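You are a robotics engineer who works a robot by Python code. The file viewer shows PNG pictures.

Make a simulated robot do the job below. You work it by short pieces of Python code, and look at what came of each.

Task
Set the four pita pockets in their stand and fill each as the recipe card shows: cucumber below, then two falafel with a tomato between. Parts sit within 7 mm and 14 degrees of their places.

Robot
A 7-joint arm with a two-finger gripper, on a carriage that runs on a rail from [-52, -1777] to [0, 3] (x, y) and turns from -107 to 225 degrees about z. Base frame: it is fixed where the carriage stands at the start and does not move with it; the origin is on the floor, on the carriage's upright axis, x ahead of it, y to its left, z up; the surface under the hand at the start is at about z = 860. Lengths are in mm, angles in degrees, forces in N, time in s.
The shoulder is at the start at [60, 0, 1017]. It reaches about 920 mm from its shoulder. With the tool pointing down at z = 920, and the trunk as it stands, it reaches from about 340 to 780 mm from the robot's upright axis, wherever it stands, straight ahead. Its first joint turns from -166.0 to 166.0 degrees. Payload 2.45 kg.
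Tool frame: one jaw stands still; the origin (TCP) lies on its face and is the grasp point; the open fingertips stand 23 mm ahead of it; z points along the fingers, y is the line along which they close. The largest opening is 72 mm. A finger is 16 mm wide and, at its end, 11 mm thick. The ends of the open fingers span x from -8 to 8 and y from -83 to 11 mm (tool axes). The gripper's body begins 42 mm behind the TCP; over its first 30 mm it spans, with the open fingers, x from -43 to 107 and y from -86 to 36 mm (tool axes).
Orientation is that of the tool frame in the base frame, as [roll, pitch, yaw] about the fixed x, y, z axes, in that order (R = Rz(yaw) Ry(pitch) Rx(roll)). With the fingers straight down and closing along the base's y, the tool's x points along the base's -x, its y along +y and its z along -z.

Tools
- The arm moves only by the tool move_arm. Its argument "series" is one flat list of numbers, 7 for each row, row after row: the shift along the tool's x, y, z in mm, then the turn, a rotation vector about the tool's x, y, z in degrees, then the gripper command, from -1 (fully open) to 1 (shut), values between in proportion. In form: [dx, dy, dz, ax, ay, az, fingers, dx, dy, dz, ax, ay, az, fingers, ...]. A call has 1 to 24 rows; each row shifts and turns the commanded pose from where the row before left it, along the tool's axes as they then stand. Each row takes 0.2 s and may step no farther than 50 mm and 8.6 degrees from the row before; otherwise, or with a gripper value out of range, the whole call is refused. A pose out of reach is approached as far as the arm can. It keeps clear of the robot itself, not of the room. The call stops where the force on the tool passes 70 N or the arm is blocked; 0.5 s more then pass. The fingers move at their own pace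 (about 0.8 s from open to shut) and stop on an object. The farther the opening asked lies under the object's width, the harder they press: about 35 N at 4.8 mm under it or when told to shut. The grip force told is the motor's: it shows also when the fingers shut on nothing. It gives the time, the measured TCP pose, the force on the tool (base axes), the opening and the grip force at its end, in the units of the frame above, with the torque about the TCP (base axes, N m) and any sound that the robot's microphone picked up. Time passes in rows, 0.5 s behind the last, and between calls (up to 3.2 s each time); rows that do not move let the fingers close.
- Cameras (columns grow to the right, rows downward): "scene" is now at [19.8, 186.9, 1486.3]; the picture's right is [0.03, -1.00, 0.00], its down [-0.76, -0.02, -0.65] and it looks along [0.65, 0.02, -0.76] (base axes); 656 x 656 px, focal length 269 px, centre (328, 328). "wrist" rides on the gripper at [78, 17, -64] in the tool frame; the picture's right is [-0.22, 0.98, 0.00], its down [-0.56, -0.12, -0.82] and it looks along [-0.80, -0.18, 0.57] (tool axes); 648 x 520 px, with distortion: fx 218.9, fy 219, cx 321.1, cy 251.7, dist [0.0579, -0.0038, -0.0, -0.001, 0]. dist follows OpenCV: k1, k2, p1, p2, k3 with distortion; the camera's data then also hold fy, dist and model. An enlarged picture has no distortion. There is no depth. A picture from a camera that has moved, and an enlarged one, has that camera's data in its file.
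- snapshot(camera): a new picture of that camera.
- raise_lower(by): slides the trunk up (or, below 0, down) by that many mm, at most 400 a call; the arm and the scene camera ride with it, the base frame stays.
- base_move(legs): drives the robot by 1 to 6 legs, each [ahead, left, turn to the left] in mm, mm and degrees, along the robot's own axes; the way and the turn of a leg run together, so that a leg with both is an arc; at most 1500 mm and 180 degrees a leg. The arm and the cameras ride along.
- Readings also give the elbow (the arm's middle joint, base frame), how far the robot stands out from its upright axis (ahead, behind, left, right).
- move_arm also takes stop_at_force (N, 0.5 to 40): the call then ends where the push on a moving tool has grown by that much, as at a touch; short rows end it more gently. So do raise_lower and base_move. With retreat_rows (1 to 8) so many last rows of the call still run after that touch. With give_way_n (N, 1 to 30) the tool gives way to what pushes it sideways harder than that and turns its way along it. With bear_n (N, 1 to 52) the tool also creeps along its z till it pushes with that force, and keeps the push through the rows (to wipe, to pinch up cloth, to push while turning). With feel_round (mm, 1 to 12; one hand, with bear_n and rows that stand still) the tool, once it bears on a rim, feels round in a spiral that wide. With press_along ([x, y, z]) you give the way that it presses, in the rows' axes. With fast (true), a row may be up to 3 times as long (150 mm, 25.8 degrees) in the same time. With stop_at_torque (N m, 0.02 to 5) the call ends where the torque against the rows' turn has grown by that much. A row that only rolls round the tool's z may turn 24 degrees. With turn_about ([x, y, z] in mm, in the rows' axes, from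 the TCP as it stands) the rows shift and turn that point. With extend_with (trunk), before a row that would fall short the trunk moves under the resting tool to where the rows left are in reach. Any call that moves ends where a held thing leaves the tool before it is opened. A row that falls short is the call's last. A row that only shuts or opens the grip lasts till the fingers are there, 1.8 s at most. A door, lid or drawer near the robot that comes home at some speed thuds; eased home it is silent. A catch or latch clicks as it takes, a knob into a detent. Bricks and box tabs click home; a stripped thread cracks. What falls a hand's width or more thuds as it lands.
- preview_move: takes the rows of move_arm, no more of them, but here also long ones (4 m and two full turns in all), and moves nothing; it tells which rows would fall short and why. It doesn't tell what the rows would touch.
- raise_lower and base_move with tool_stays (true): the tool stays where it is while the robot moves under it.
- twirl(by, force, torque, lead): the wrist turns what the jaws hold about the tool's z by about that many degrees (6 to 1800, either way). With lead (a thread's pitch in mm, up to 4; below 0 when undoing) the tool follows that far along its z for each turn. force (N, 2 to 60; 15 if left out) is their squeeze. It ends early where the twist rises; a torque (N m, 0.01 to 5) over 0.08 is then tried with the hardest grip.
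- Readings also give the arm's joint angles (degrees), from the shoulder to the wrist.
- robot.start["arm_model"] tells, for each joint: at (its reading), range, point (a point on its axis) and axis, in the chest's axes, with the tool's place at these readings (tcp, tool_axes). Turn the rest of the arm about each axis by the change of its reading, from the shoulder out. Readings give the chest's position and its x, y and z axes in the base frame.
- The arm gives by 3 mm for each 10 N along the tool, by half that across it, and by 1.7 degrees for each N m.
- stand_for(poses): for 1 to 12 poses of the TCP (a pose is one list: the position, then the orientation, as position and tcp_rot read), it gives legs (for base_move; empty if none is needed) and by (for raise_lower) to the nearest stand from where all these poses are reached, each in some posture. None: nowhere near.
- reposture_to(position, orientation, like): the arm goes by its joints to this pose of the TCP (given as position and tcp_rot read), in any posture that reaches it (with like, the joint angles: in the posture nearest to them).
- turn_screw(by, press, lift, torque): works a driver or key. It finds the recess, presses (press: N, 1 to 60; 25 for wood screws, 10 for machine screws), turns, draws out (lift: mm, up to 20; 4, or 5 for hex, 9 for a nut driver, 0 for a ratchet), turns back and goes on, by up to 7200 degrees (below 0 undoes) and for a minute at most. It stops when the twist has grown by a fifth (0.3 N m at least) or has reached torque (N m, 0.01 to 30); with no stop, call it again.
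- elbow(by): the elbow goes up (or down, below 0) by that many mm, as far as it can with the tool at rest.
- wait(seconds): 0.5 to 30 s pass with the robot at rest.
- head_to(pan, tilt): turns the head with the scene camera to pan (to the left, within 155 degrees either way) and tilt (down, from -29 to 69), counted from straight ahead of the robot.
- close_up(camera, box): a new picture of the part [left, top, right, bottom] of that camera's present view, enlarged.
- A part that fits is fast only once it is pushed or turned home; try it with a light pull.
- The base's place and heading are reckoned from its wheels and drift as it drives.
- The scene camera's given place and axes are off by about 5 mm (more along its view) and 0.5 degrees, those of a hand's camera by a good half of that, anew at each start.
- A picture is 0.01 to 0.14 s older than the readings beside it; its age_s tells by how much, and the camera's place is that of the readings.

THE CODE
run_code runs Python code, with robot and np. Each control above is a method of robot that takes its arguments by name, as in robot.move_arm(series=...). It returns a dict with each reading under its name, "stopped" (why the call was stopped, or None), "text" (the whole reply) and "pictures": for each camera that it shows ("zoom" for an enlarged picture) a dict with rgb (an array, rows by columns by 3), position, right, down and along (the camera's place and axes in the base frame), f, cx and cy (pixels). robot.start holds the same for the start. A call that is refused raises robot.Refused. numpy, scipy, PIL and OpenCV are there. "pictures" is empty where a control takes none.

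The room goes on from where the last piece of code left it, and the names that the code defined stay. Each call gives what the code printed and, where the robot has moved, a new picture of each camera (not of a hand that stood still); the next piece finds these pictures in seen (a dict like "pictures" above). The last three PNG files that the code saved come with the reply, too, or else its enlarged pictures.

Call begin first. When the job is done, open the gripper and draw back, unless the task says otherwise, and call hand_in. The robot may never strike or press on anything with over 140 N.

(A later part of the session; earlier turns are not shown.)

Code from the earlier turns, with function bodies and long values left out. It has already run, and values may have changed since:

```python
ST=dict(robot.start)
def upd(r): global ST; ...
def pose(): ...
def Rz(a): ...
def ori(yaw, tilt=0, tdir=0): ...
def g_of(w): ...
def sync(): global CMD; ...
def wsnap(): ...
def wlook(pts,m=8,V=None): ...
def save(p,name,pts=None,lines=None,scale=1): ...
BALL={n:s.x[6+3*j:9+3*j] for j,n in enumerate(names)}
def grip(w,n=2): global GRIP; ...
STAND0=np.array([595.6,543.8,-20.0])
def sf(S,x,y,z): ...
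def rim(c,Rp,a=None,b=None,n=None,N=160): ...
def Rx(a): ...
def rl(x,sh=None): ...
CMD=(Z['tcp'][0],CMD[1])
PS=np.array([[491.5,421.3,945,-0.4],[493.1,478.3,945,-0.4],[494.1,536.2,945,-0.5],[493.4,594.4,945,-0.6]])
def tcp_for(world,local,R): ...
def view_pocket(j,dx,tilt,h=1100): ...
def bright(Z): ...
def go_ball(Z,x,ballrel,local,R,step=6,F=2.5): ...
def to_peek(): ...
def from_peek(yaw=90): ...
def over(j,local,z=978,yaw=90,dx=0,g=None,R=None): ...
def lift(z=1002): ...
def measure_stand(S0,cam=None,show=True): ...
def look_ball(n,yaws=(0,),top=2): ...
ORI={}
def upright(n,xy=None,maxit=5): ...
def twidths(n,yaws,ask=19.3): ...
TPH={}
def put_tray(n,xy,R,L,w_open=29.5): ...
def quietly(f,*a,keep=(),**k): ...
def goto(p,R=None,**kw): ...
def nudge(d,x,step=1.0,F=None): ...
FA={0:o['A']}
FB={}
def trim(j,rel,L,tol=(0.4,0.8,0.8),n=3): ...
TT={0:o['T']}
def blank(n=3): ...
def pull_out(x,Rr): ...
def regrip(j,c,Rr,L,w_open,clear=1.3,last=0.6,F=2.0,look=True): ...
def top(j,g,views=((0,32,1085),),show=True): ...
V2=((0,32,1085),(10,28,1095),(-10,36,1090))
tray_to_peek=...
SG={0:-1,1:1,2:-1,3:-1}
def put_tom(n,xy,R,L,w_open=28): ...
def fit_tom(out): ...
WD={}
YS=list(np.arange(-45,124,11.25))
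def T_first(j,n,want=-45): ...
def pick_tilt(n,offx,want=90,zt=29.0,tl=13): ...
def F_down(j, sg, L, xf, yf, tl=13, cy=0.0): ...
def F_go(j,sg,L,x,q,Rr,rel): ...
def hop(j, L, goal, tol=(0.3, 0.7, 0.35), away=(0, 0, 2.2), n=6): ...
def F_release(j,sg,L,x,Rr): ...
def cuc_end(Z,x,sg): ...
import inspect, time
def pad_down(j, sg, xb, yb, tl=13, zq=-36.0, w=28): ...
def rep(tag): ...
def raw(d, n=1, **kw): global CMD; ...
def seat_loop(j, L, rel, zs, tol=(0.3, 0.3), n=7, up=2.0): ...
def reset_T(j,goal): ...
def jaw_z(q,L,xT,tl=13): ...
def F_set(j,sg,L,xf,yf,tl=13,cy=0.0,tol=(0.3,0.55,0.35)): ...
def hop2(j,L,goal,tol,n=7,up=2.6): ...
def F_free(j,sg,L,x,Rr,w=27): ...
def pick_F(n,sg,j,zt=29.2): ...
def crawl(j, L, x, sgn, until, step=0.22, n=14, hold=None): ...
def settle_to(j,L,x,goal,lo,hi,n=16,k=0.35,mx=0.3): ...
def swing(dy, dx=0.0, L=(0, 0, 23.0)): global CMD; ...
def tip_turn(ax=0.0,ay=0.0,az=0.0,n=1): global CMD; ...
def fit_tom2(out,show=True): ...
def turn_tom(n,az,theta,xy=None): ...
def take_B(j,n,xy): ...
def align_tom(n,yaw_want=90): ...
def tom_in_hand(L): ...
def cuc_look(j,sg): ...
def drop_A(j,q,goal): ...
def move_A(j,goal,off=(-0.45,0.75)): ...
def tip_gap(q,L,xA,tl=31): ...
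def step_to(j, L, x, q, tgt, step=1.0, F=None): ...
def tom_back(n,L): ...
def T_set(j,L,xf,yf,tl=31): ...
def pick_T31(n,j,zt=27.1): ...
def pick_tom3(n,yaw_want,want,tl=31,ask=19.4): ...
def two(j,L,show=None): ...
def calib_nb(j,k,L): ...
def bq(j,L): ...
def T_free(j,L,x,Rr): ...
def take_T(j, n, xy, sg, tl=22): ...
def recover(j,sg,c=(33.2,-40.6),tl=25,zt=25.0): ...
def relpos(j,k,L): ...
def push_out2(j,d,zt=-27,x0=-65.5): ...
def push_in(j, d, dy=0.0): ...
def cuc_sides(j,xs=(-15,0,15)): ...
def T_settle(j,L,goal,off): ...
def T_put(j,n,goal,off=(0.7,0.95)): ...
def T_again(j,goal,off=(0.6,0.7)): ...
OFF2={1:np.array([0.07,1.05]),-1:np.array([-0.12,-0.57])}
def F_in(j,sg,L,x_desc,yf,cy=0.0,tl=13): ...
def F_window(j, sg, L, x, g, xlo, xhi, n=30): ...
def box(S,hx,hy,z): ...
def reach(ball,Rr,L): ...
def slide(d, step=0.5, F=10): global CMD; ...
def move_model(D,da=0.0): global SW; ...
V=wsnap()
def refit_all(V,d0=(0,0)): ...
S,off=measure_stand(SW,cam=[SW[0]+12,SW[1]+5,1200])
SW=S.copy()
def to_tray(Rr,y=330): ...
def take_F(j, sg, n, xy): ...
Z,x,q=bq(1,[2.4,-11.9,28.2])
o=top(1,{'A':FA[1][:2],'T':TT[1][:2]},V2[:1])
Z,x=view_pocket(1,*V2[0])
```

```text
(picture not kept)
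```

```python
PS[1,:2]=x[:2]; PS[1,3]=x[3]; FA[1]=o['A']; TT[1]=o['T']
def take_F(j,sg,n,xy):
    # a falafel that stands beside the tomato, by the shallow inward grip
    F=(FA if sg>0 else FB)[j]; Rr=ori(-90*sg+PS[j,3])@Rx(13); L=np.array([sg*F[1],-11.9,28.2]); c=np.r_[F[:2]+OFF2[sg],-35.6]; o_=np.array([sg,0,0.])
    Z,x=quietly(over,j,L,R=Rr,dx=c[0]+sg*1.2,z=985,g=g_of(27.5))
    r=quietly(go_ball,Z,x,[c[0]+sg*1.2,c[1],-12],L,Rr,step=6); assert not r['stopped']
    Z,x,q=quietly(trim,j,[c[0]+sg*1.0,c[1],-22],L,tol=(0.6,0.6,1.5),n=2)
    Z,x,q=quietly(trim,j,[c[0]+sg*0.8,c[1],-28.5],L,tol=(0.45,0.6,1.0),n=3); print('at',q)
    r=nudge(c+o_*0.5-q,x,step=0.6,F=2.2); Z,x,q=bq(j,L); print('in',q,bool(r['stopped'])); assert q[2]<-34.6
    r=grip(21.3); assert r['grasp_force']>5 and r['width']>22.2
    nudge([0,0,14],x,step=2); assert ST['grasp_force']>4; nudge([-sg*3,0,28],x,step=6); quietly(lift); to_tray(Rr); yw=-45 if sg>0 else 90
    quietly(put_tray,n,xy,ori(yw)@Rx(13),np.array([L[0],-11.9,28.6]),w_open=28)
    vs,Rb=quietly(look_ball,n,(yw,),top=1); print(n,Rb[:,2],BALL[n])
    if Rb[2,2]<0.98: quietly(upright,n,keep=('==',))
quietly(from_peek,0); take_F(1,1,'f2',(660,230))
quietly(goto,[CMD[0][0],CMD[0][1],1012],CMD[1],gain=0.15,quiet=True); quietly(goto,[500,350,1012],ori(-45),gain=0.15,quiet=True)
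r_=take_T(1,'t1',(500,290),-1); blank()
```

```text
at [ 21.16   2.91 -29.13]
in [ 24.42   4.54 -34.57] True
Traceback (most recent call last):
  File "code361", line 16, in <module>
    quietly(from_peek,0); take_F(1,1,'f2',(660,230))
                          ~~~~~~^^^^^^^^^^^^^^^^^^^^
  File "code361", line 10, in take_F
    r=nudge(c+o_*0.5-q,x,step=0.6,F=2.2); Z,x,q=bq(j,L); print('in',q,bool(r['stopped'])); assert q[2]<-34.6
                                                                                                  ^^^^^^^^^^
AssertionError
at 6489 s; pictures: scene, wrist, pita.png
```

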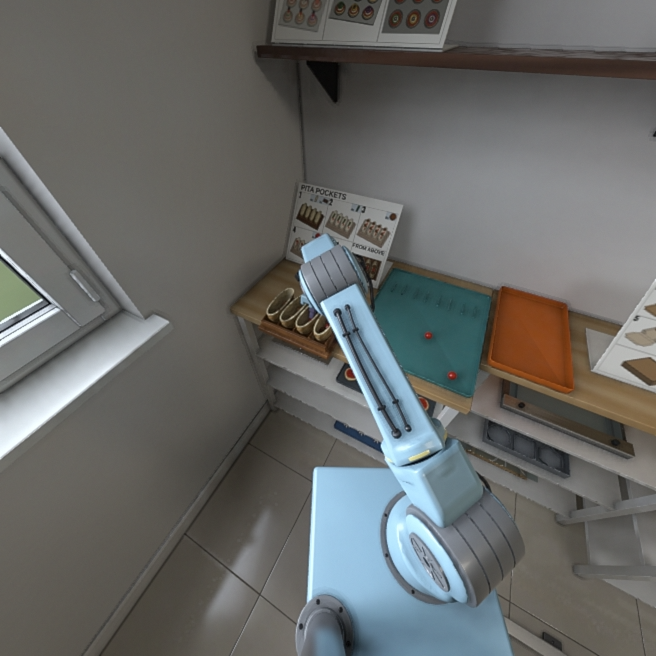

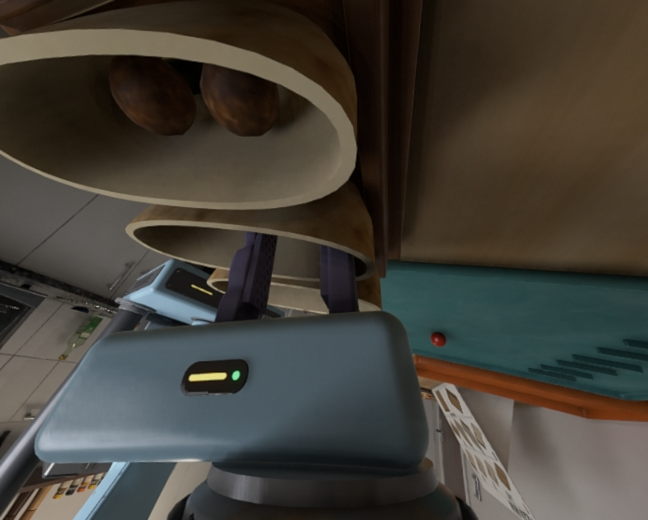

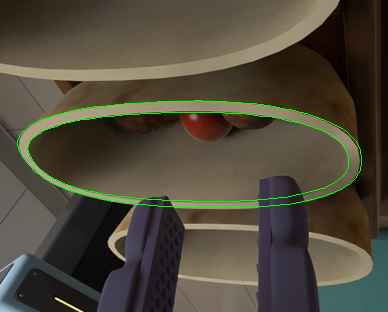

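```python
LASTX={}
def _bq1(j,L):
    V=wsnap(); Z=wlook(rim(PS[j,:3],Rz(PS[j,3])),14,V); res=[]
    def run(st):
        x=_rimfit([Z],st,free=(0,1,2,3),rng=(3,2,1.2,0.8,0.8),verbose=False); res.append((NFIT[0]/(NFIT[1]+0.1),x,NFIT))
    base=LASTX.get(j,PS[j]); base=base if np.abs(base[:3]-PS[j,:3]).max()<7 else PS[j]
    run(PS[j].copy())
    for d in ((0,0,0),(0,1.5,-1),(0,-1.5,1),(2,1.5,1),(-2,-1.5,-1),(2,-1.5,-1),(-2,1.5,1)): run(base+np.r_[d,0])
    res.sort(key=lambda r:-r[0]); run(res[0][1][:4]); res.sort(key=lambda r:-r[0])
    x=res[0][1]; p,R=Z['tcp']; LASTX[j]=x[:4].copy(); globals()['QUAL']=res[0][2]
    if res[0][2][0]<150 or res[0][2][1]>0.2: print('!! weak',res[0][2])
    return Z,x,Rz(x[3]).T@(p+R@np.array(L,float)-x[:3])
L=np.array([FA[1][1],-11.9,28.2])
for k in range(3):
    t0=time.time(); Z,x,q=bq(1,L); print(q,x[:4],QUAL,'%.1fs'%(time.time()-t0))
Z2,x2,q2=bq(2,L); print('neighbour',x2[:4],QUAL,'PS',PS[1],PS[2]); save(bright(Z),'a.png',lines=rl(x)); blank(2)
```

```text
[ 24.37   4.5  -34.58] [446.69 478.51 943.71  -7.5 ] (250, 0.10673717590125531) 3.6s
[ 24.37   4.52 -34.57] [446.69 478.49 943.7   -7.51] (250, 0.11113128685774401) 2.8s
[ 24.38   4.52 -34.57] [446.69 478.49 943.7   -7.51] (250, 0.11158188305235037) 2.8s
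neighbour [451.88 536.02 943.99  -6.89] (166, 0.12287962553475484) PS [448.87 479.96 945.    -3.18] [451.88 535.09 945.    -6.19]
at 6489 s; pictures: a.png, z0.png, z1.png
```

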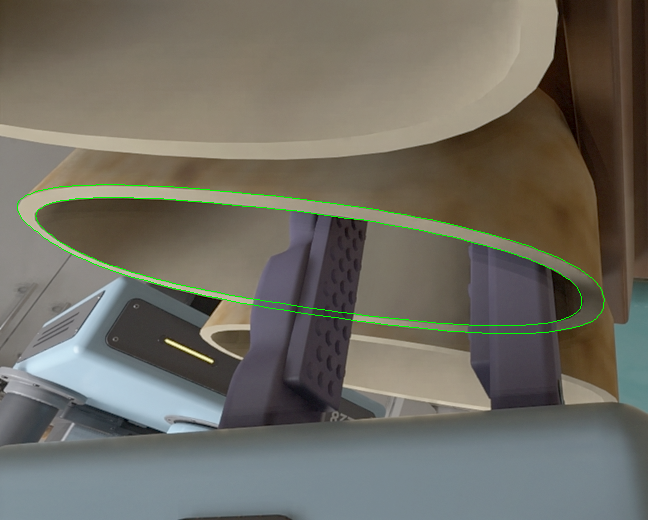

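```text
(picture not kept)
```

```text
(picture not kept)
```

```python
sync(); Rr=CMD[1]; r=grip(21.3)
if r['grasp_force']>5 and r['width']>22.2:
    nudge([-1,0,14],x,step=2); print(ST['width'],ST['grasp_force']); assert ST['grasp_force']>4; nudge([-3,0,28],x,step=6); quietly(lift); to_tray(Rr)
    quietly(put_tray,'f2',(660,230),ori(-45)@Rx(13),np.array([2.4,-11.9,29.0]),w_open=28)
    vs,Rb=quietly(look_ball,'f2',(-45,),top=1); print(Rb[:,2],BALL['f2'])
    if Rb[2,2]<0.98: quietly(upright,'f2',keep=('==',))
    tray_to_peek(); PS[1,3]=-6.5; LASTX.clear(); R_=ori(180,25,10); quietly(goto,tcp_for([SW[0]+12,SW[1]+5,1200],[84,18,-65],R_),R_,gain=0.15,g=g_of(72),quiet=True); refit_all(wsnap())
    S,off=measure_stand(SW,cam=[SW[0]+12,SW[1]+5,1200]); o=top(1,{'T':TT[1][:2]},V2[:1]); TT[1]=o['T']
blank(2)
```

```text
grip ask 21.3 -> 22.8 gf 12.0 F [-0.5, 0.4, 2.8] None
22.8 12.5
[-0.   -0.02  1.  ] [659.8  232.52 876.2 ]
0 [450.45 421.99 943.31  -0.46] (265, 0.07316654062118347)
1 [450.89 480.78 942.86  -7.91] (306, 0.10268934457797976)
2 [450.2  536.41 942.46  -5.54] (305, 0.10724419287599733)
3 [453.84 593.57 942.    -0.1 ] (312, 0.07417067801709577)
stand [448.47 507.83  -1.8    1.02] res 5.4 match [0.5  0.76 0.41 0.52 0.88 0.86]
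[[ 3.54  0.49  0.82]
 [ 2.75  1.24 -6.65]
 [ 0.93 -1.13 -4.32]
 [ 3.28 -1.92  1.06]]
pocket 1 T x 0.23 y -5.22 yaw 0 q 0.22 (sd 0.00)
at 6519 s; pictures: scene, wrist, top.png, z0.png, z1.png
```

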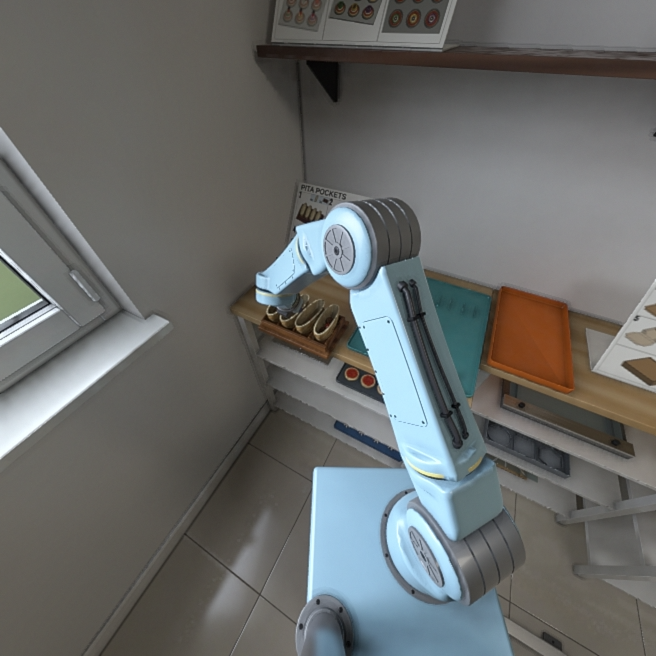

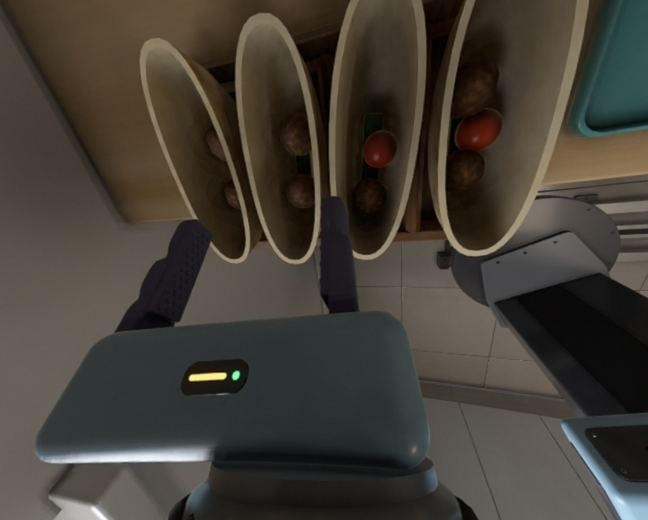

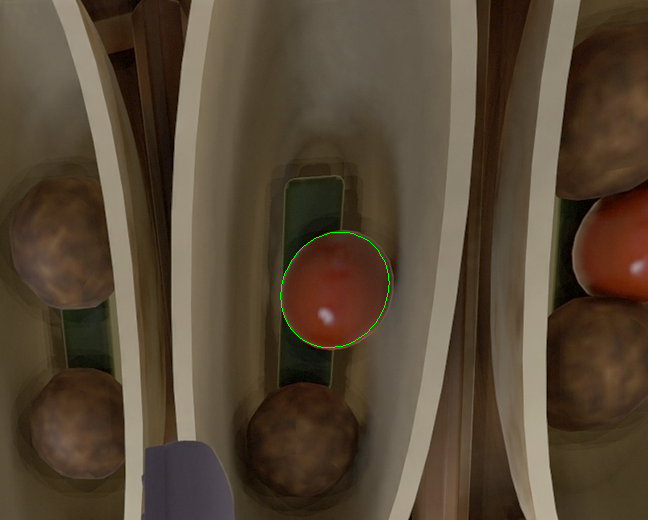

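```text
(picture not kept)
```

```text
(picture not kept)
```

```python
def take_T(j,n,xy,sg,tl=22):
    # sg: the end at which a rolled-off falafel lies; the hand leans away from it
    s=SG[j]; Rr=ori(90*sg+PS[j,3])@Rx(tl); L=np.array([-sg*s*4.6,-11.2,24.3])
    c=np.r_[TT[j][:2]+([-0.3,-0.4] if sg>0 else [0.4,0.8]),-37.3]
    Z,x,q=regrip(j,c,Rr,L,27,clear=1.2,last=0.6); assert q[2]<-35.8
    r=grip(19.8); assert r['grasp_force']>4; pull_out(x,Rr); to_tray(Rr)
    yw=90 if sg>0 else -45; put_tom(n,xy,ori(yw)@Rx(tl),[L[0],-r['width']/2,24.5])
    WD[n]=quietly(twidths,n,[float(y) for y in (YS[4:13][::-1] if sg>0 else YS[:9])]); print(TPH[n],BALL[n]); return fit_tom2(WD[n])
Z,x=quietly(view_pocket,1,*V2[0]); PS[1,:2]=x[:2]; PS[1,3]=x[3]; LASTX.clear()
quietly(from_peek,0); r_=take_T(1,'t1',(520,250),-1)
p,Rc_=CMD; quietly(goto,[p[0],p[1],1012],Rc_,step=25,gain=0.15,quiet=True); quietly(goto,[500,350,1012],ori(-45),gain=0.15,quiet=True)
res=recover(1,-1,c=(32.9,-40.2))
if res:
    Rr,L=res; quietly(goto,[620,150,990],ori(-45)@Rx(20),gain=0.15,quiet=True); quietly(put_tray,'f1',(660,150),ori(-45)@Rx(22),L,w_open=30)
    vs,Rb=look_ball('f1',(0,),top=1); quietly(upright,'f1',keep=('==',)); print(ORI['f1'][:,2],BALL['f1'])
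blank()
```

```text
!! weak (291, 0.21500578618482244)
!! weak (267, 0.2545216558295876)
!! weak (237, 0.2088069264819482)
!! weak (237, 0.2393607562898431)
!! weak (246, 0.2272581374615416)
!! weak (234, 0.2672598717411623)
pre [  7.35  -4.31 -24.13]
mid False [-0.2, 0.2, -0.7]
[  0.83  -5.27 -33.66]
in False seen [  1.32  -4.84 -38.25] reckoned [  3.98  -3.64 -36.98] [-0.3, 0.3, 0.7]
grip ask 19.8 -> 22.2 gf 15.6 F [-0.6, -0.4, 0.2] None
held 22.2 15.4
-0.3187436266200158 [519.71 259.11 874.8 ]
   (rms, tilt, azimuth, offset) [(0.24, 0, 20.0, -0.17), (0.45, 36.4, 153.0, -0.68), (0.53, 90, 176.0, 0.1), (0.77, 64.9, 86.0, -1.31)]
   meas [22.9 21.9 21.9 22.3 22.9 22.4 21.3 22.4 22.9]
   best [23.  22.3 21.6 22.7 23.  22.3 21.6 22.7 23. ]
   next [23.5 22.3 22.  23.3 23.7 23.2 22.1 23.2 23.7]
!! weak (267, 0.2100997810903329)
!! weak (253, 0.20500484019380952)
pre [-26.25  -0.6  -26.56]
mid False [0.6, -0.9, 0.4]
!! weak (214, 0.21888474267352626)
in True seen [-33.06  -0.1  -39.33] reckoned [-31.75  -1.3  -38.19] [-0.4, -0.1, 0.5]
grip ask 22.2 -> 24.8 gf 19.2 F [-0.5, 0.2, 0.2] None
held 24.8 18.6
ball [660.39 148.47 876.2 ] D 26.54 q 0.01
   corr 0.87 overlap 1.00 pole [-0.54 -0.73  0.42] tilt 65 yaw 41
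== f1 lat -25 turn 29
== f1 lat -53 turn 35
[ 0.01 -0.    1.  ] [665.44 148.65 876.2 ]
at 6683 s; pictures: scene, wrist, z0.png, z1.png, z2.png
```

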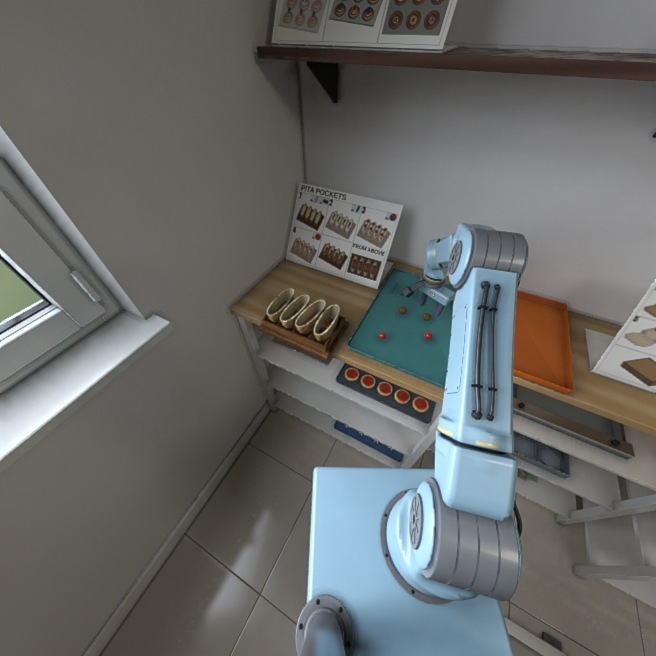

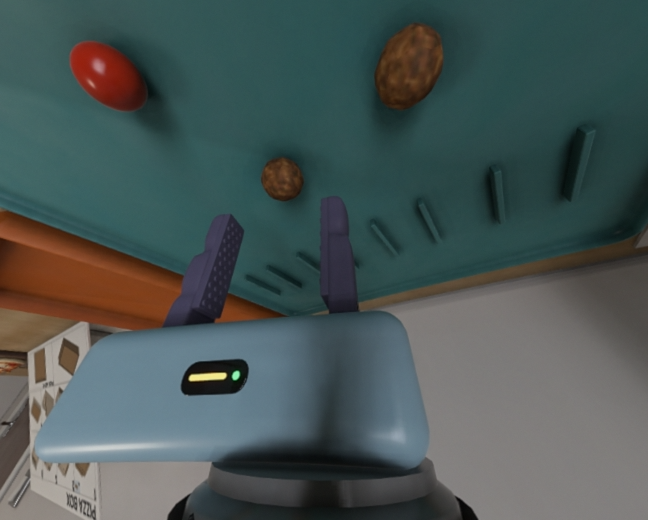

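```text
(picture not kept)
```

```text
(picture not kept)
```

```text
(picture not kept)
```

```python
tray_to_peek(); S,off0=measure_stand(SW,cam=[SW[0]+12,SW[1]+5,1200]); SW[:]=(SW+S)/2
quietly(from_peek,0); Rs=ori(SW[2],15,SW[2]); LE=np.array([-8,0,23.]); ex=Rz(SW[2])[:,0]; xs_=np.r_[0,0,0,SW[2]]
t=tcp_for(sf(SW,-110,36,985),LE,Rs); print(t); quietly(goto,t,Rs,g=g_of(72),gain=0.15,quiet=True)
t=tcp_for(sf(SW,-95,36,925),LE,Rs); r=quietly(goto,t,Rs,step=10,gain=0.15,quiet=True,stop_at_force=3); assert not r['stopped']
t=tcp_for(sf(SW,-79,36,891),LE,Rs); r=quietly(goto,t,Rs,step=4,gain=0.15,quiet=True,stop_at_force=3); assert not r['stopped']
f0=np.array(upd(robot.wait(seconds=4))['wrist_force']); print(ST['position'],f0,ST['joint angles']); blank()
```

```text
stand [448.17 507.45  -1.73   1.02] res 9.3 match [0.49 0.76 0.21 0.54 0.89 0.86]
[[ 3.58  0.46  0.85]
 [ 3.95  0.62 -7.73]
 [ 0.96 -1.11 -4.33]
 [ 3.3  -1.8   1.04]]
[ 325.52  547.67 1005.15]
[356.1, 547.6, 912.2] [-0.7  0.2  0.5] [-38.5, 50.7, 0.9, 87.9, -35.3, 43.6, 73.0]
at 6707 s; pictures: scene, wrist, z0.png, z1.png, z2.png
```

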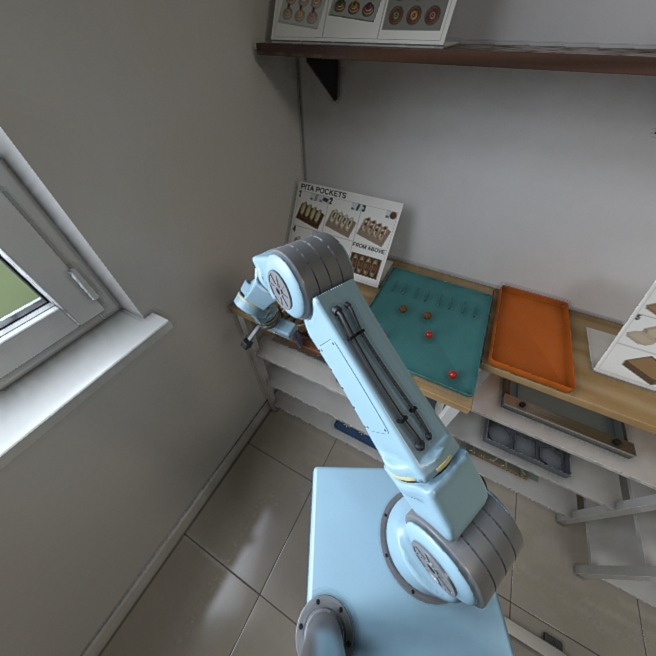

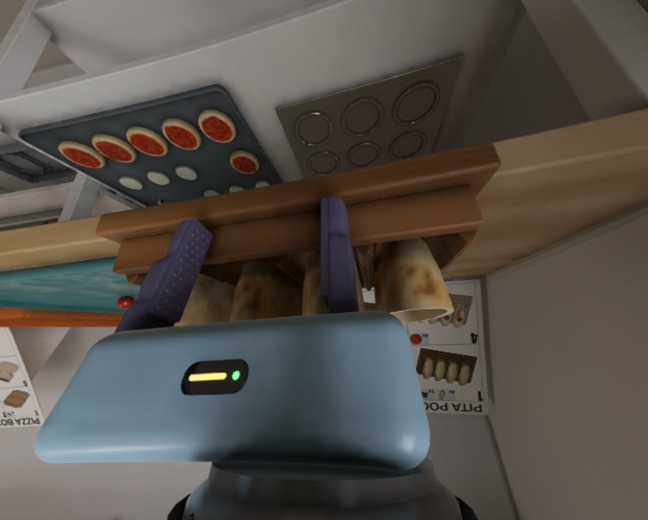

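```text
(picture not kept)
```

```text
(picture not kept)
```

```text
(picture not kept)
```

```python
def fm(s=2): return np.array(upd(robot.wait(seconds=s))['wrist_force'])-f0
slide(ex*5,step=0.7,F=4)
for k in range(20):
    slide(ex*0.5,step=0.5,F=14); f=fm(1.5); print(k,f.round(1),end='; ')
    if f[0]<-4.0: break
print(); t0=time.time()
for k in range(5): print(fm(10).round(2),ST['position'])
print('wall clock',time.time()-t0); blank()
```

```text
0 [ 1.   0.3 -1. ]; 1 [ 0.5  0.1 -0.6]; 2 [ 0.3 -0.1  0.2]; 3 [ 1.1 -0.3 -0.2]; 4 [ 0.7  0.2 -0.8]; 5 [ 0.2 -0.9 -1.1]; 6 [ 0.7 -0.7 -0.5]; 7 [-1.9 -0.9  0.6]; 8 [-4.4 -1.4 -0.8]; 
[-4.5 -0.5 -0.5] [364.0, 546.7, 910.9]
[-3.5  0.4 -1.3] [365.1, 546.2, 912.4]
[-2.9 -1.4 -0.5] [365.2, 546.3, 912.4]
[-3.  -0.4 -0.6] [365.3, 546.3, 912.4]
[-2.6  0.1  0. ] [365.5, 546.3, 912.4]
wall clock 69.9613049030304
at 6777 s; pictures: scene, wrist, z0.png, z1.png, z2.png
```

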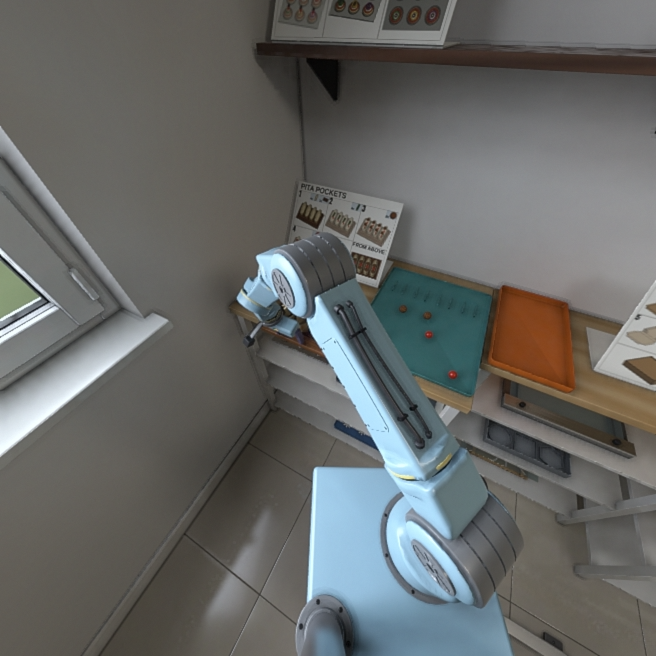

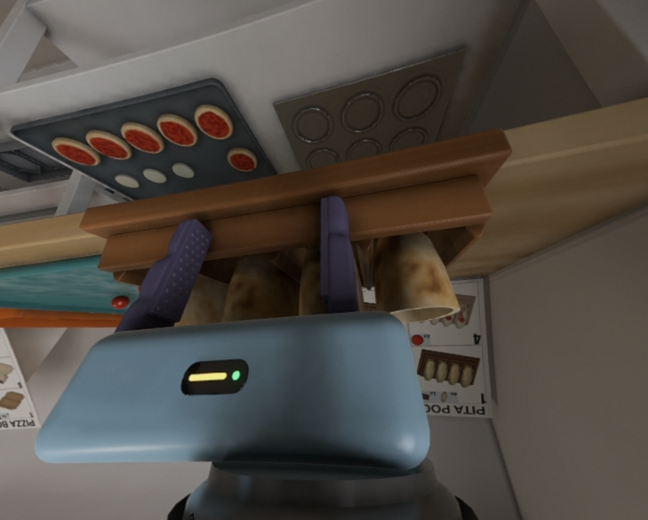

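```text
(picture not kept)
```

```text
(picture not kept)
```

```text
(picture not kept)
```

```python
slide(-ex*6,step=1.0,F=14); nudge([-15,0,35],xs_,step=6); nudge([0,0,60],xs_,step=15); quietly(goto,[440,480,1030],ori(20,5,40),gain=0.15,quiet=True); quietly(to_peek)
def _bq1(j,L):
    V=wsnap(); Z=wlook(rim(PS[j,:3],Rz(PS[j,3])),14,V); res=[]
    def run(st):
        x=_rimfit([Z],st,free=(0,1,2,3),rng=(3,2,1.2,0.8,0.8),verbose=False); res.append((NFIT[0]/(NFIT[1]+0.1),x,NFIT)); res.sort(key=lambda r:-r[0])
    base=LASTX.get(j,PS[j]); base=base if np.abs(base[:3]-PS[j,:3]).max()<7 else PS[j]
    run(base.copy()); run(res[0][1][:4])
    if res[0][2][0]<230 or res[0][2][1]>0.13:
        for d in ((0,1.5,-1),(0,-1.5,1),(2,1.5,1),(-2,-1.5,-1),(2,-1.5,-1),(-2,1.5,1)): run(base+np.r_[d,0])
        run(res[0][1][:4])
    x=res[0][1]; p,R=Z['tcp']; LASTX[j]=x[:4].copy(); globals()['QUAL']=res[0][2]
    if res[0][2][0]<150 or res[0][2][1]>0.2: print('!! weak',res[0][2])
    return Z,x,Rz(x[3]).T@(p+R@np.array(L,float)-x[:3])
def look(j,keys,views=V2[:1]):
    D={'A':FA,'B':FB,'T':TT}; o=top(j,{k:D[k][j][:2] for k in keys},views)
    for k in keys:
        if k=='T' or o[k][3]>0.55: D[k][j]=o[k]
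    Z,x=quietly(view_pocket,j,*views[-1]); PS[j,:2]=x[:2]; PS[j,3]=x[3]; LASTX.clear(); return o
o=look(0,'ABT'); assert min(o['A'][3],o['B'][3])>0.55
quietly(from_peek,90); take_F(0,-1,'f3',(660,70))
tray_to_peek(); o=look(0,'AT'); assert o['A'][3]>0.55
quietly(from_peek,0); take_F(0,1,'f7',(590,40)); blank()
```

```text
pocket 0 A x 21.81 y 2.67 yaw 0 q 0.87 (sd 0.00)  B x -22.98 y 2.65 yaw -1 q 0.75 (sd 0.00)  T x -0.79 y -5.77 yaw 0 q 0.11 (sd 0.00)
at [-24.06   2.58 -27.97]
!! weak (201, 0.2601994607492908)
in [-23.86   3.04 -35.67] False
grip ask 21.3 -> 21.6 gf 2.3 F [0.4, -0.4, 2.9] None
Traceback (most recent call last):
  File "code367", line 21, in <module>
    quietly(from_peek,90); take_F(0,-1,'f3',(660,70))
                           ~~~~~~^^^^^^^^^^^^^^^^^^^^
  File "code361", line 11, in take_F
    r=grip(21.3); assert r['grasp_force']>5 and r['width']>22.2
                         ^^^^^^^^^^^^^^^^^^^^^^^^^^^^^^^^^^^^^^
AssertionError
at 6804 s; pictures: scene, wrist, top.png, pita.png
```

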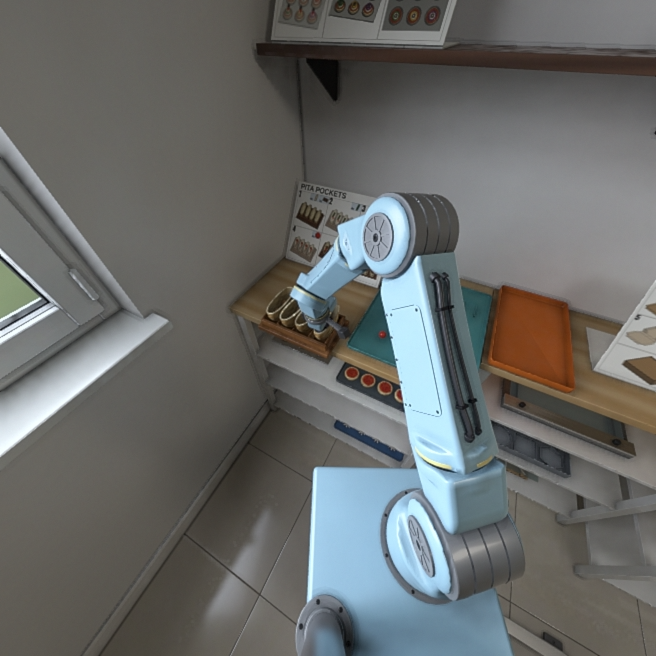

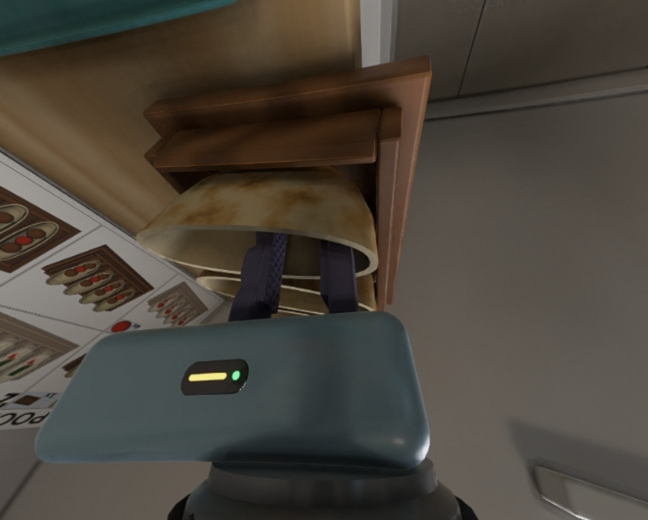

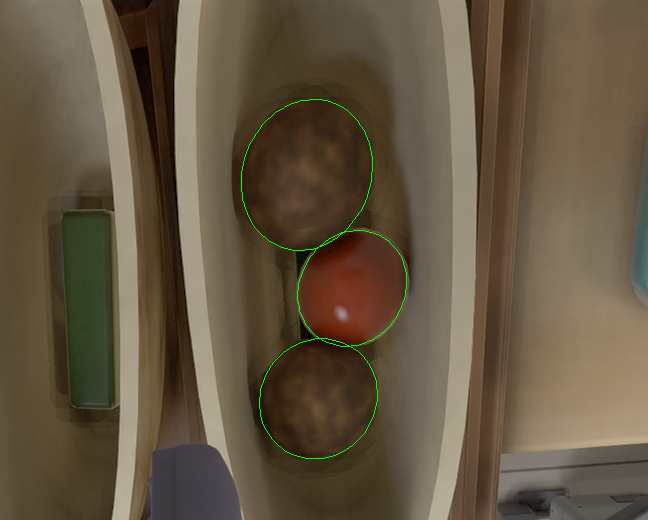

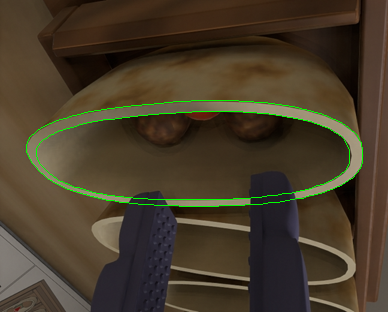

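```python
x=np.r_[PS[0],0,0]; nudge([0,0,3],x,step=0.7); nudge([1,0,12],x,step=2); nudge([3,0,25],x,step=6); quietly(lift); quietly(to_peek)
o=look(0,'ABT'); blank(2)
```

```text
pocket 0 A x 20.11 y 2.67 yaw 0 q 0.87 (sd 0.00)  B x -22.07 y 2.12 yaw -11 q 0.25 (sd 0.00)  T x -1.86 y -5.79 yaw 0 q 0.10 (sd 0.00)
at 6814 s; pictures: scene, wrist, top.png, z0.png, z1.png
```

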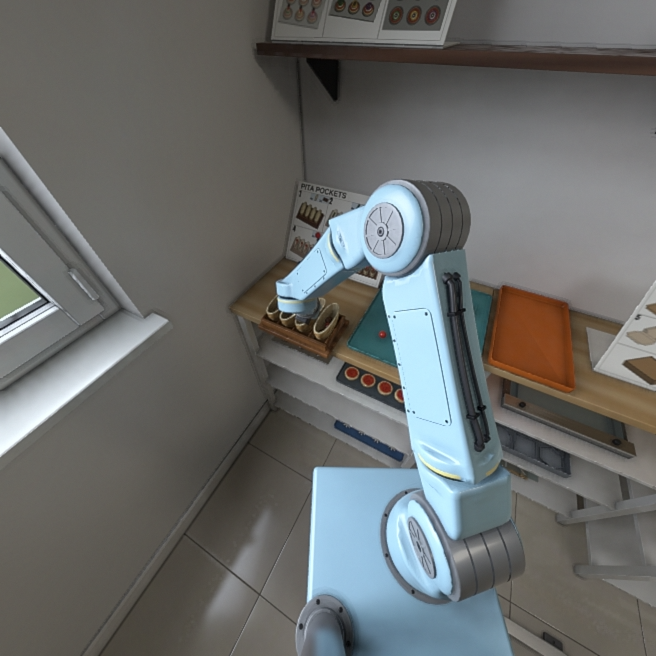

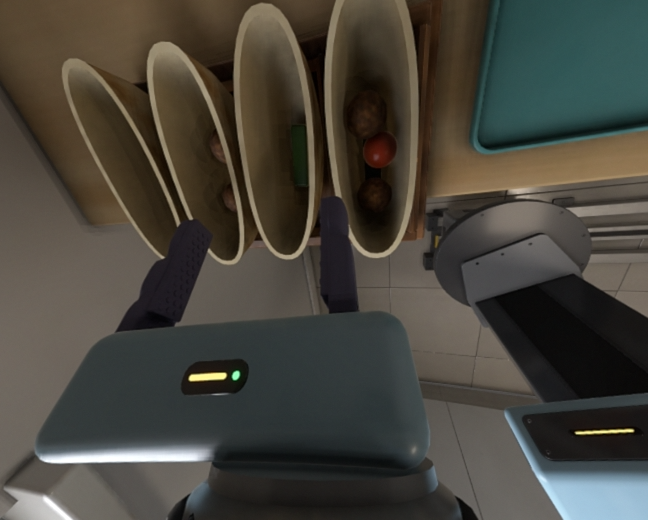

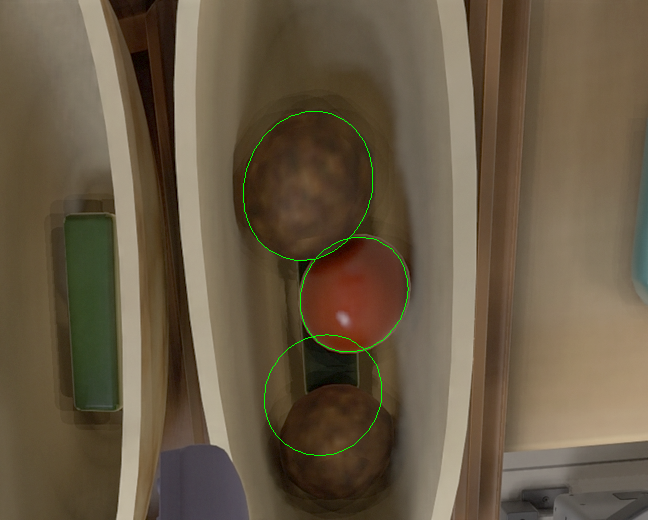

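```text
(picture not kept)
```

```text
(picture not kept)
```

```python
import time, inspect, types
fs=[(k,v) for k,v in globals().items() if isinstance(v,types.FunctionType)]
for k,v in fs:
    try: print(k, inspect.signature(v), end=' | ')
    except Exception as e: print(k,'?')
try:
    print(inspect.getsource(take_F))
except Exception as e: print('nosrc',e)
```

```text
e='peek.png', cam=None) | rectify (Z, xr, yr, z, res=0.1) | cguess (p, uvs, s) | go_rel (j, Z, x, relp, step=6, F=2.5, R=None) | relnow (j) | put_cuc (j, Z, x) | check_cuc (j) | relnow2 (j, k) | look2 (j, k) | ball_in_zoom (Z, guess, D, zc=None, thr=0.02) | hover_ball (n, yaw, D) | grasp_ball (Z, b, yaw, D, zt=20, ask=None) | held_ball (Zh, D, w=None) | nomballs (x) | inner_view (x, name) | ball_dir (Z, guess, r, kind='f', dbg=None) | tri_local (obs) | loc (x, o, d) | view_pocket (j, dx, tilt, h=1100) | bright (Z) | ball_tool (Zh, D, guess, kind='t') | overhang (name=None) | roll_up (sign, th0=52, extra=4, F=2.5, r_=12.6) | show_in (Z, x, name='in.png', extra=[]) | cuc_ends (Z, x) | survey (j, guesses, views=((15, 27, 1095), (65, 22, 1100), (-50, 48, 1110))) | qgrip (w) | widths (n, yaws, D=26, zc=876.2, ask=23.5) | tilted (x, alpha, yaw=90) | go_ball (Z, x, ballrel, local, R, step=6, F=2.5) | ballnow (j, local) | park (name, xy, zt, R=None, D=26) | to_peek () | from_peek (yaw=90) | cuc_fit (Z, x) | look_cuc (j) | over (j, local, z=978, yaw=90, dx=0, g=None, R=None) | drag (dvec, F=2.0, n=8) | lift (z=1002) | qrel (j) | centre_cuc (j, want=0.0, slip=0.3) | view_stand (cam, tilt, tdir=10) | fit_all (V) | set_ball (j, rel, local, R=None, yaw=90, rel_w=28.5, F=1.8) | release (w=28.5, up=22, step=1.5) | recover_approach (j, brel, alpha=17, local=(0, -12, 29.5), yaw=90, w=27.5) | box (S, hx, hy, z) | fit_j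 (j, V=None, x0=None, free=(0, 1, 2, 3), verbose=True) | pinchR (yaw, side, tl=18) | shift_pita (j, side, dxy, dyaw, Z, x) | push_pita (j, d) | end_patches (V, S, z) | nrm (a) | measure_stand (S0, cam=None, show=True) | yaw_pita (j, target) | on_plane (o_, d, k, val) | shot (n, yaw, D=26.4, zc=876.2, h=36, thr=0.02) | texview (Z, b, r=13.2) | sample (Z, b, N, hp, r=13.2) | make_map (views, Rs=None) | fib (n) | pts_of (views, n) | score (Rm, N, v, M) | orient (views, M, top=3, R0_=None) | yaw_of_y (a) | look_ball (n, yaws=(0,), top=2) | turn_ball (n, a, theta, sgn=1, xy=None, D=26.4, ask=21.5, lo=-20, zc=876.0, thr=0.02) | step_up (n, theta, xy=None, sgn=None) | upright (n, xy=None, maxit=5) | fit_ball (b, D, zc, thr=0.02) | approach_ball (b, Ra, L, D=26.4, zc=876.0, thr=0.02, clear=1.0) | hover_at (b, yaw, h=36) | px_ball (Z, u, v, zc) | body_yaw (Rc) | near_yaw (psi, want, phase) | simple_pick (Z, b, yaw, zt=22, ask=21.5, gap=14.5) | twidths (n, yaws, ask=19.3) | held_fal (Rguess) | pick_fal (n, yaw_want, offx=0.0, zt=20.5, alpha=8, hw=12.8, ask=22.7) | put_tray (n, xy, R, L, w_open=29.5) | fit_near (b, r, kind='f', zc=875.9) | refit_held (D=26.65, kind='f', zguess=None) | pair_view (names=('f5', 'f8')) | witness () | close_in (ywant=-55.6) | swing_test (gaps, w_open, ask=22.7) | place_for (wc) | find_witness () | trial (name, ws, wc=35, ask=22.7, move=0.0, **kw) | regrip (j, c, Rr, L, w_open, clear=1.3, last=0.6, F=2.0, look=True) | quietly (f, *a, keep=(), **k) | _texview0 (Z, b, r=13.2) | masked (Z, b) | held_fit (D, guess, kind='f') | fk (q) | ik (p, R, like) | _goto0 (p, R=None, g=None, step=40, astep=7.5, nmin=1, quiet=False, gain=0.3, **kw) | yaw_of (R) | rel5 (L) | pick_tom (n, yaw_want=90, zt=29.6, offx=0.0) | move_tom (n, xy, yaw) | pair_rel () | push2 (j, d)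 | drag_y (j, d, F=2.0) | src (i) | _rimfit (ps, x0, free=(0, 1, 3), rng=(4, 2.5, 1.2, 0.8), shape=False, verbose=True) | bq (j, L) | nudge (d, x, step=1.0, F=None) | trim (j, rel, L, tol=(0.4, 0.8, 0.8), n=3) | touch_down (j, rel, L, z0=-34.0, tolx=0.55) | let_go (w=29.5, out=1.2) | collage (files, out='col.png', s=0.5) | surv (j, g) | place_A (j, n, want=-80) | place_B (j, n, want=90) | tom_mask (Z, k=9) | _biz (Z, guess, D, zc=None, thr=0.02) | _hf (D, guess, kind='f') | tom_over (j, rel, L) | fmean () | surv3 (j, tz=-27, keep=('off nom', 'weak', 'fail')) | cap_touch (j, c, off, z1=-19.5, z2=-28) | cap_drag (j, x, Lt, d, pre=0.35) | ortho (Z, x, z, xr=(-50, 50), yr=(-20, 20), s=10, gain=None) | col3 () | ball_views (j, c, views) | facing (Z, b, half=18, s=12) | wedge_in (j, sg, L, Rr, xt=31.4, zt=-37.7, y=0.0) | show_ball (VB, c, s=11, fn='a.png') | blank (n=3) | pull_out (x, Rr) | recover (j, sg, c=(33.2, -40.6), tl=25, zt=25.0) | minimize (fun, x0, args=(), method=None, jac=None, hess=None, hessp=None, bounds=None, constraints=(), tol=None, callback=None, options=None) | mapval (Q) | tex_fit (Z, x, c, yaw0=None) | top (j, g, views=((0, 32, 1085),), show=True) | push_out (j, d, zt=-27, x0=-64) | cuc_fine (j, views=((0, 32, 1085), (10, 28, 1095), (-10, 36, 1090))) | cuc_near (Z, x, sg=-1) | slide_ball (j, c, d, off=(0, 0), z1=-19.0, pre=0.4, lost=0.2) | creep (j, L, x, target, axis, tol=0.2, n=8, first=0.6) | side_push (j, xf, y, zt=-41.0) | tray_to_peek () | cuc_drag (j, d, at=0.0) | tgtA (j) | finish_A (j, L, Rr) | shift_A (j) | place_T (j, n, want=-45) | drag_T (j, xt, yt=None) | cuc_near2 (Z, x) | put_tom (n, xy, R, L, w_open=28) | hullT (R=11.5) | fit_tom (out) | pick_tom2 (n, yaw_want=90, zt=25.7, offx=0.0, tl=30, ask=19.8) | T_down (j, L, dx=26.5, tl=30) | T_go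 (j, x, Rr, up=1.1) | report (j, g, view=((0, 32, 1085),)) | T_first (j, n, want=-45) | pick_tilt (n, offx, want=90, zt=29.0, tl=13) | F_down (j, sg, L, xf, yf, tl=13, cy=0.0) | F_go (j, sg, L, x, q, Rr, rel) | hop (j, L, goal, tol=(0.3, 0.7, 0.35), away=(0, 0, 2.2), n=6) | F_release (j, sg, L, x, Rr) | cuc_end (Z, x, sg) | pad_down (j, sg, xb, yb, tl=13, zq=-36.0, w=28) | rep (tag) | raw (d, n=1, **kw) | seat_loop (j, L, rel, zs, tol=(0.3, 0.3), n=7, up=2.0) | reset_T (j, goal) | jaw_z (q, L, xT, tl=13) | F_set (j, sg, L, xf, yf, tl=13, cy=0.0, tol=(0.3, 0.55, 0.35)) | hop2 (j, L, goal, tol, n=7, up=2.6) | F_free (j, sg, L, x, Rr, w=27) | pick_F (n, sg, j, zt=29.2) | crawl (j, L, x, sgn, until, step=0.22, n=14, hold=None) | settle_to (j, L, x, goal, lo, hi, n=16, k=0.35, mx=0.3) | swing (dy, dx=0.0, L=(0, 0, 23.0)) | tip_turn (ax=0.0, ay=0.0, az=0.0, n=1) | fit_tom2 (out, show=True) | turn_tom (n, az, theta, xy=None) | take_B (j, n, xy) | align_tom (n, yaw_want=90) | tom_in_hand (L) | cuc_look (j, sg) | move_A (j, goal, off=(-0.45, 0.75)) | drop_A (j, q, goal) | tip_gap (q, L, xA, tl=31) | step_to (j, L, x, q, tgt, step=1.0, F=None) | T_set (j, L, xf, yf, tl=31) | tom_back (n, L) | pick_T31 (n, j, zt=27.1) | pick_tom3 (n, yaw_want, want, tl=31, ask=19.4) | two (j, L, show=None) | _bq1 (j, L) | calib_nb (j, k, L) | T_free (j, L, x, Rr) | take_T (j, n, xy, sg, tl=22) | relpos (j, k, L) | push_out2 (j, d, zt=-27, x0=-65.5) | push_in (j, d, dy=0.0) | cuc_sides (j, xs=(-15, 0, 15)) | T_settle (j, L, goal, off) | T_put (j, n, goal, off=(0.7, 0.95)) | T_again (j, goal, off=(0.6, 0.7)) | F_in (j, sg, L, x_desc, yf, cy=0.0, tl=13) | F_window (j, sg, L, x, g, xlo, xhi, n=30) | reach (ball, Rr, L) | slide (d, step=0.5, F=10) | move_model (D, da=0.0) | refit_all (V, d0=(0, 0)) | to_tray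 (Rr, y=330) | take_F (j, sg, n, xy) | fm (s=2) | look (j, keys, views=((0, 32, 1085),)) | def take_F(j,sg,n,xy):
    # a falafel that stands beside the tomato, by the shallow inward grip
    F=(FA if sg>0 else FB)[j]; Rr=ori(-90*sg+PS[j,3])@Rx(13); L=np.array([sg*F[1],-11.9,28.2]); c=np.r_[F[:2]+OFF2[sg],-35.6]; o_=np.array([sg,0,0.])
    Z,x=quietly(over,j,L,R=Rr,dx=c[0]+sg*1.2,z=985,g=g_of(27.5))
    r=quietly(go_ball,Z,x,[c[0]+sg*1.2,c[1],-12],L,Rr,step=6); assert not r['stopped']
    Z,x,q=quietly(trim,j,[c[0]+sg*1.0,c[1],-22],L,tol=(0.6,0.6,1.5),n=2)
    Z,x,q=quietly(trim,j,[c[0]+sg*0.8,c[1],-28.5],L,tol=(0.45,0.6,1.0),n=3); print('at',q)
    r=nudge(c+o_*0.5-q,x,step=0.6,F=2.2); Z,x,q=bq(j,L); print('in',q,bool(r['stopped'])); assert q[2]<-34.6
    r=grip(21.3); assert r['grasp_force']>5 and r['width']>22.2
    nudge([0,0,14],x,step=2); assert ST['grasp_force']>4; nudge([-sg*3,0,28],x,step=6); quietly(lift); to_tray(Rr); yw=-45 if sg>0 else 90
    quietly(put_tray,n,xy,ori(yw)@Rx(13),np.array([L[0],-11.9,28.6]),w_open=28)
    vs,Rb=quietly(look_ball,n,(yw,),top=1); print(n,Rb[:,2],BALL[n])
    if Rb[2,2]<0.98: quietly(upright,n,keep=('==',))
at 6814 s; pictures: none, as the robot has not moved
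```

```python
t0=time.time()
quietly(from_peek,0); take_F(0,1,'f7',(590,40)); print(time.time()-t0)
```

```text
!! weak (284, 0.23254565543107955)
!! weak (248, 0.23800816166971633)
!! weak (233, 0.24874295744922156)
!! weak (213, 0.20570684838548242)
!! weak (216, 0.23346294224893066)
at [ 20.81   3.97 -28.75]
in [ 21.21   4.43 -33.45] True
Traceback (most recent call last):
  File "code373", line 2, in <module>
    quietly(from_peek,0); take_F(0,1,'f7',(590,40)); print(time.time()-t0)
                          ~~~~~~^^^^^^^^^^^^^^^^^^^
  File "code361", line 10, in take_F
    r=nudge(c+o_*0.5-q,x,step=0.6,F=2.2); Z,x,q=bq(j,L); print('in',q,bool(r['stopped'])); assert q[2]<-34.6
                                                                                                  ^^^^^^^^^^
AssertionError
at 6834 s; pictures: scene, wrist, pita.png
```

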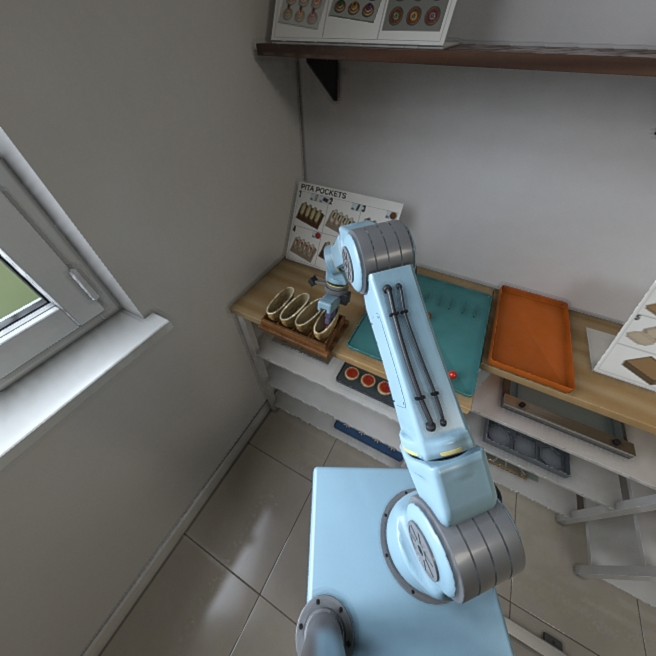

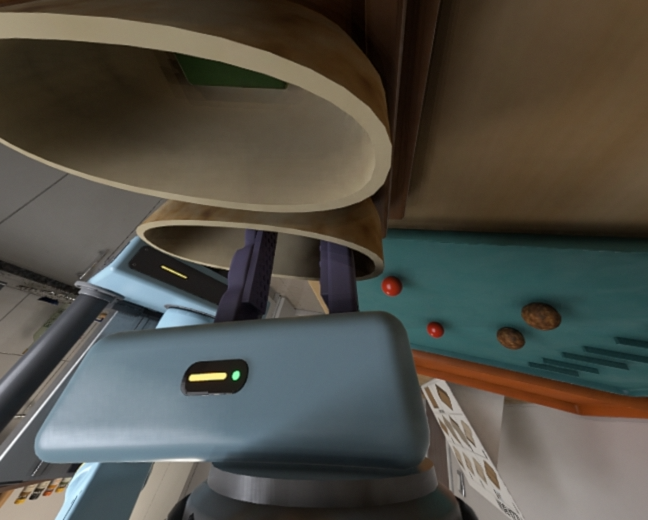

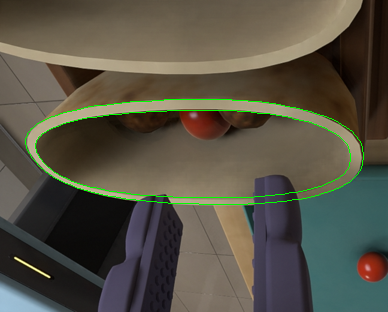

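```python
j=0; sg=1; F=FA[0]; Rr=ori(-90*sg+PS[j,3])@Rx(13); L=np.array([sg*F[1],-11.9,28.2])
print(fm(2), ST['width'], CMD[0], pose()[0])
for i in range(2):
    Z,x,q=bq(j,L); print(q,x[:4],QUAL,'jaw z %.2f'%jaw_z(q,L,TT[0][0]))
Z1,x1,q1=bq(1,L); print(x1[:4],QUAL, Rz(x[3]).T@(x1[:3]-x[:3]), PS[1,:3]-PS[0,:3])
Z,x,q=bq(j,L)
```

```text
[ 0.9 -0.4 -0.4] 27.8 [486.1 419.4 933.9] [486.1 419.5 933.9]
[ 21.12   4.39 -33.47] [448.24 419.88 942.25  -3.  ] (189, 0.18294762921361554) jaw z -23.82
[ 21.13   4.38 -33.48] [448.23 419.89 942.26  -2.98] (187, 0.17745769637170145) jaw z -23.83
[451.27 480.51 943.96 -10.65] (172, 0.15181734602247293) [-0.12 60.7   1.71] [ 1.58 58.6   0.  ]
at 6836 s; pictures: scene, wrist, 10823_zoom.png, 10825_zoom.png, 10827_zoom.png
```

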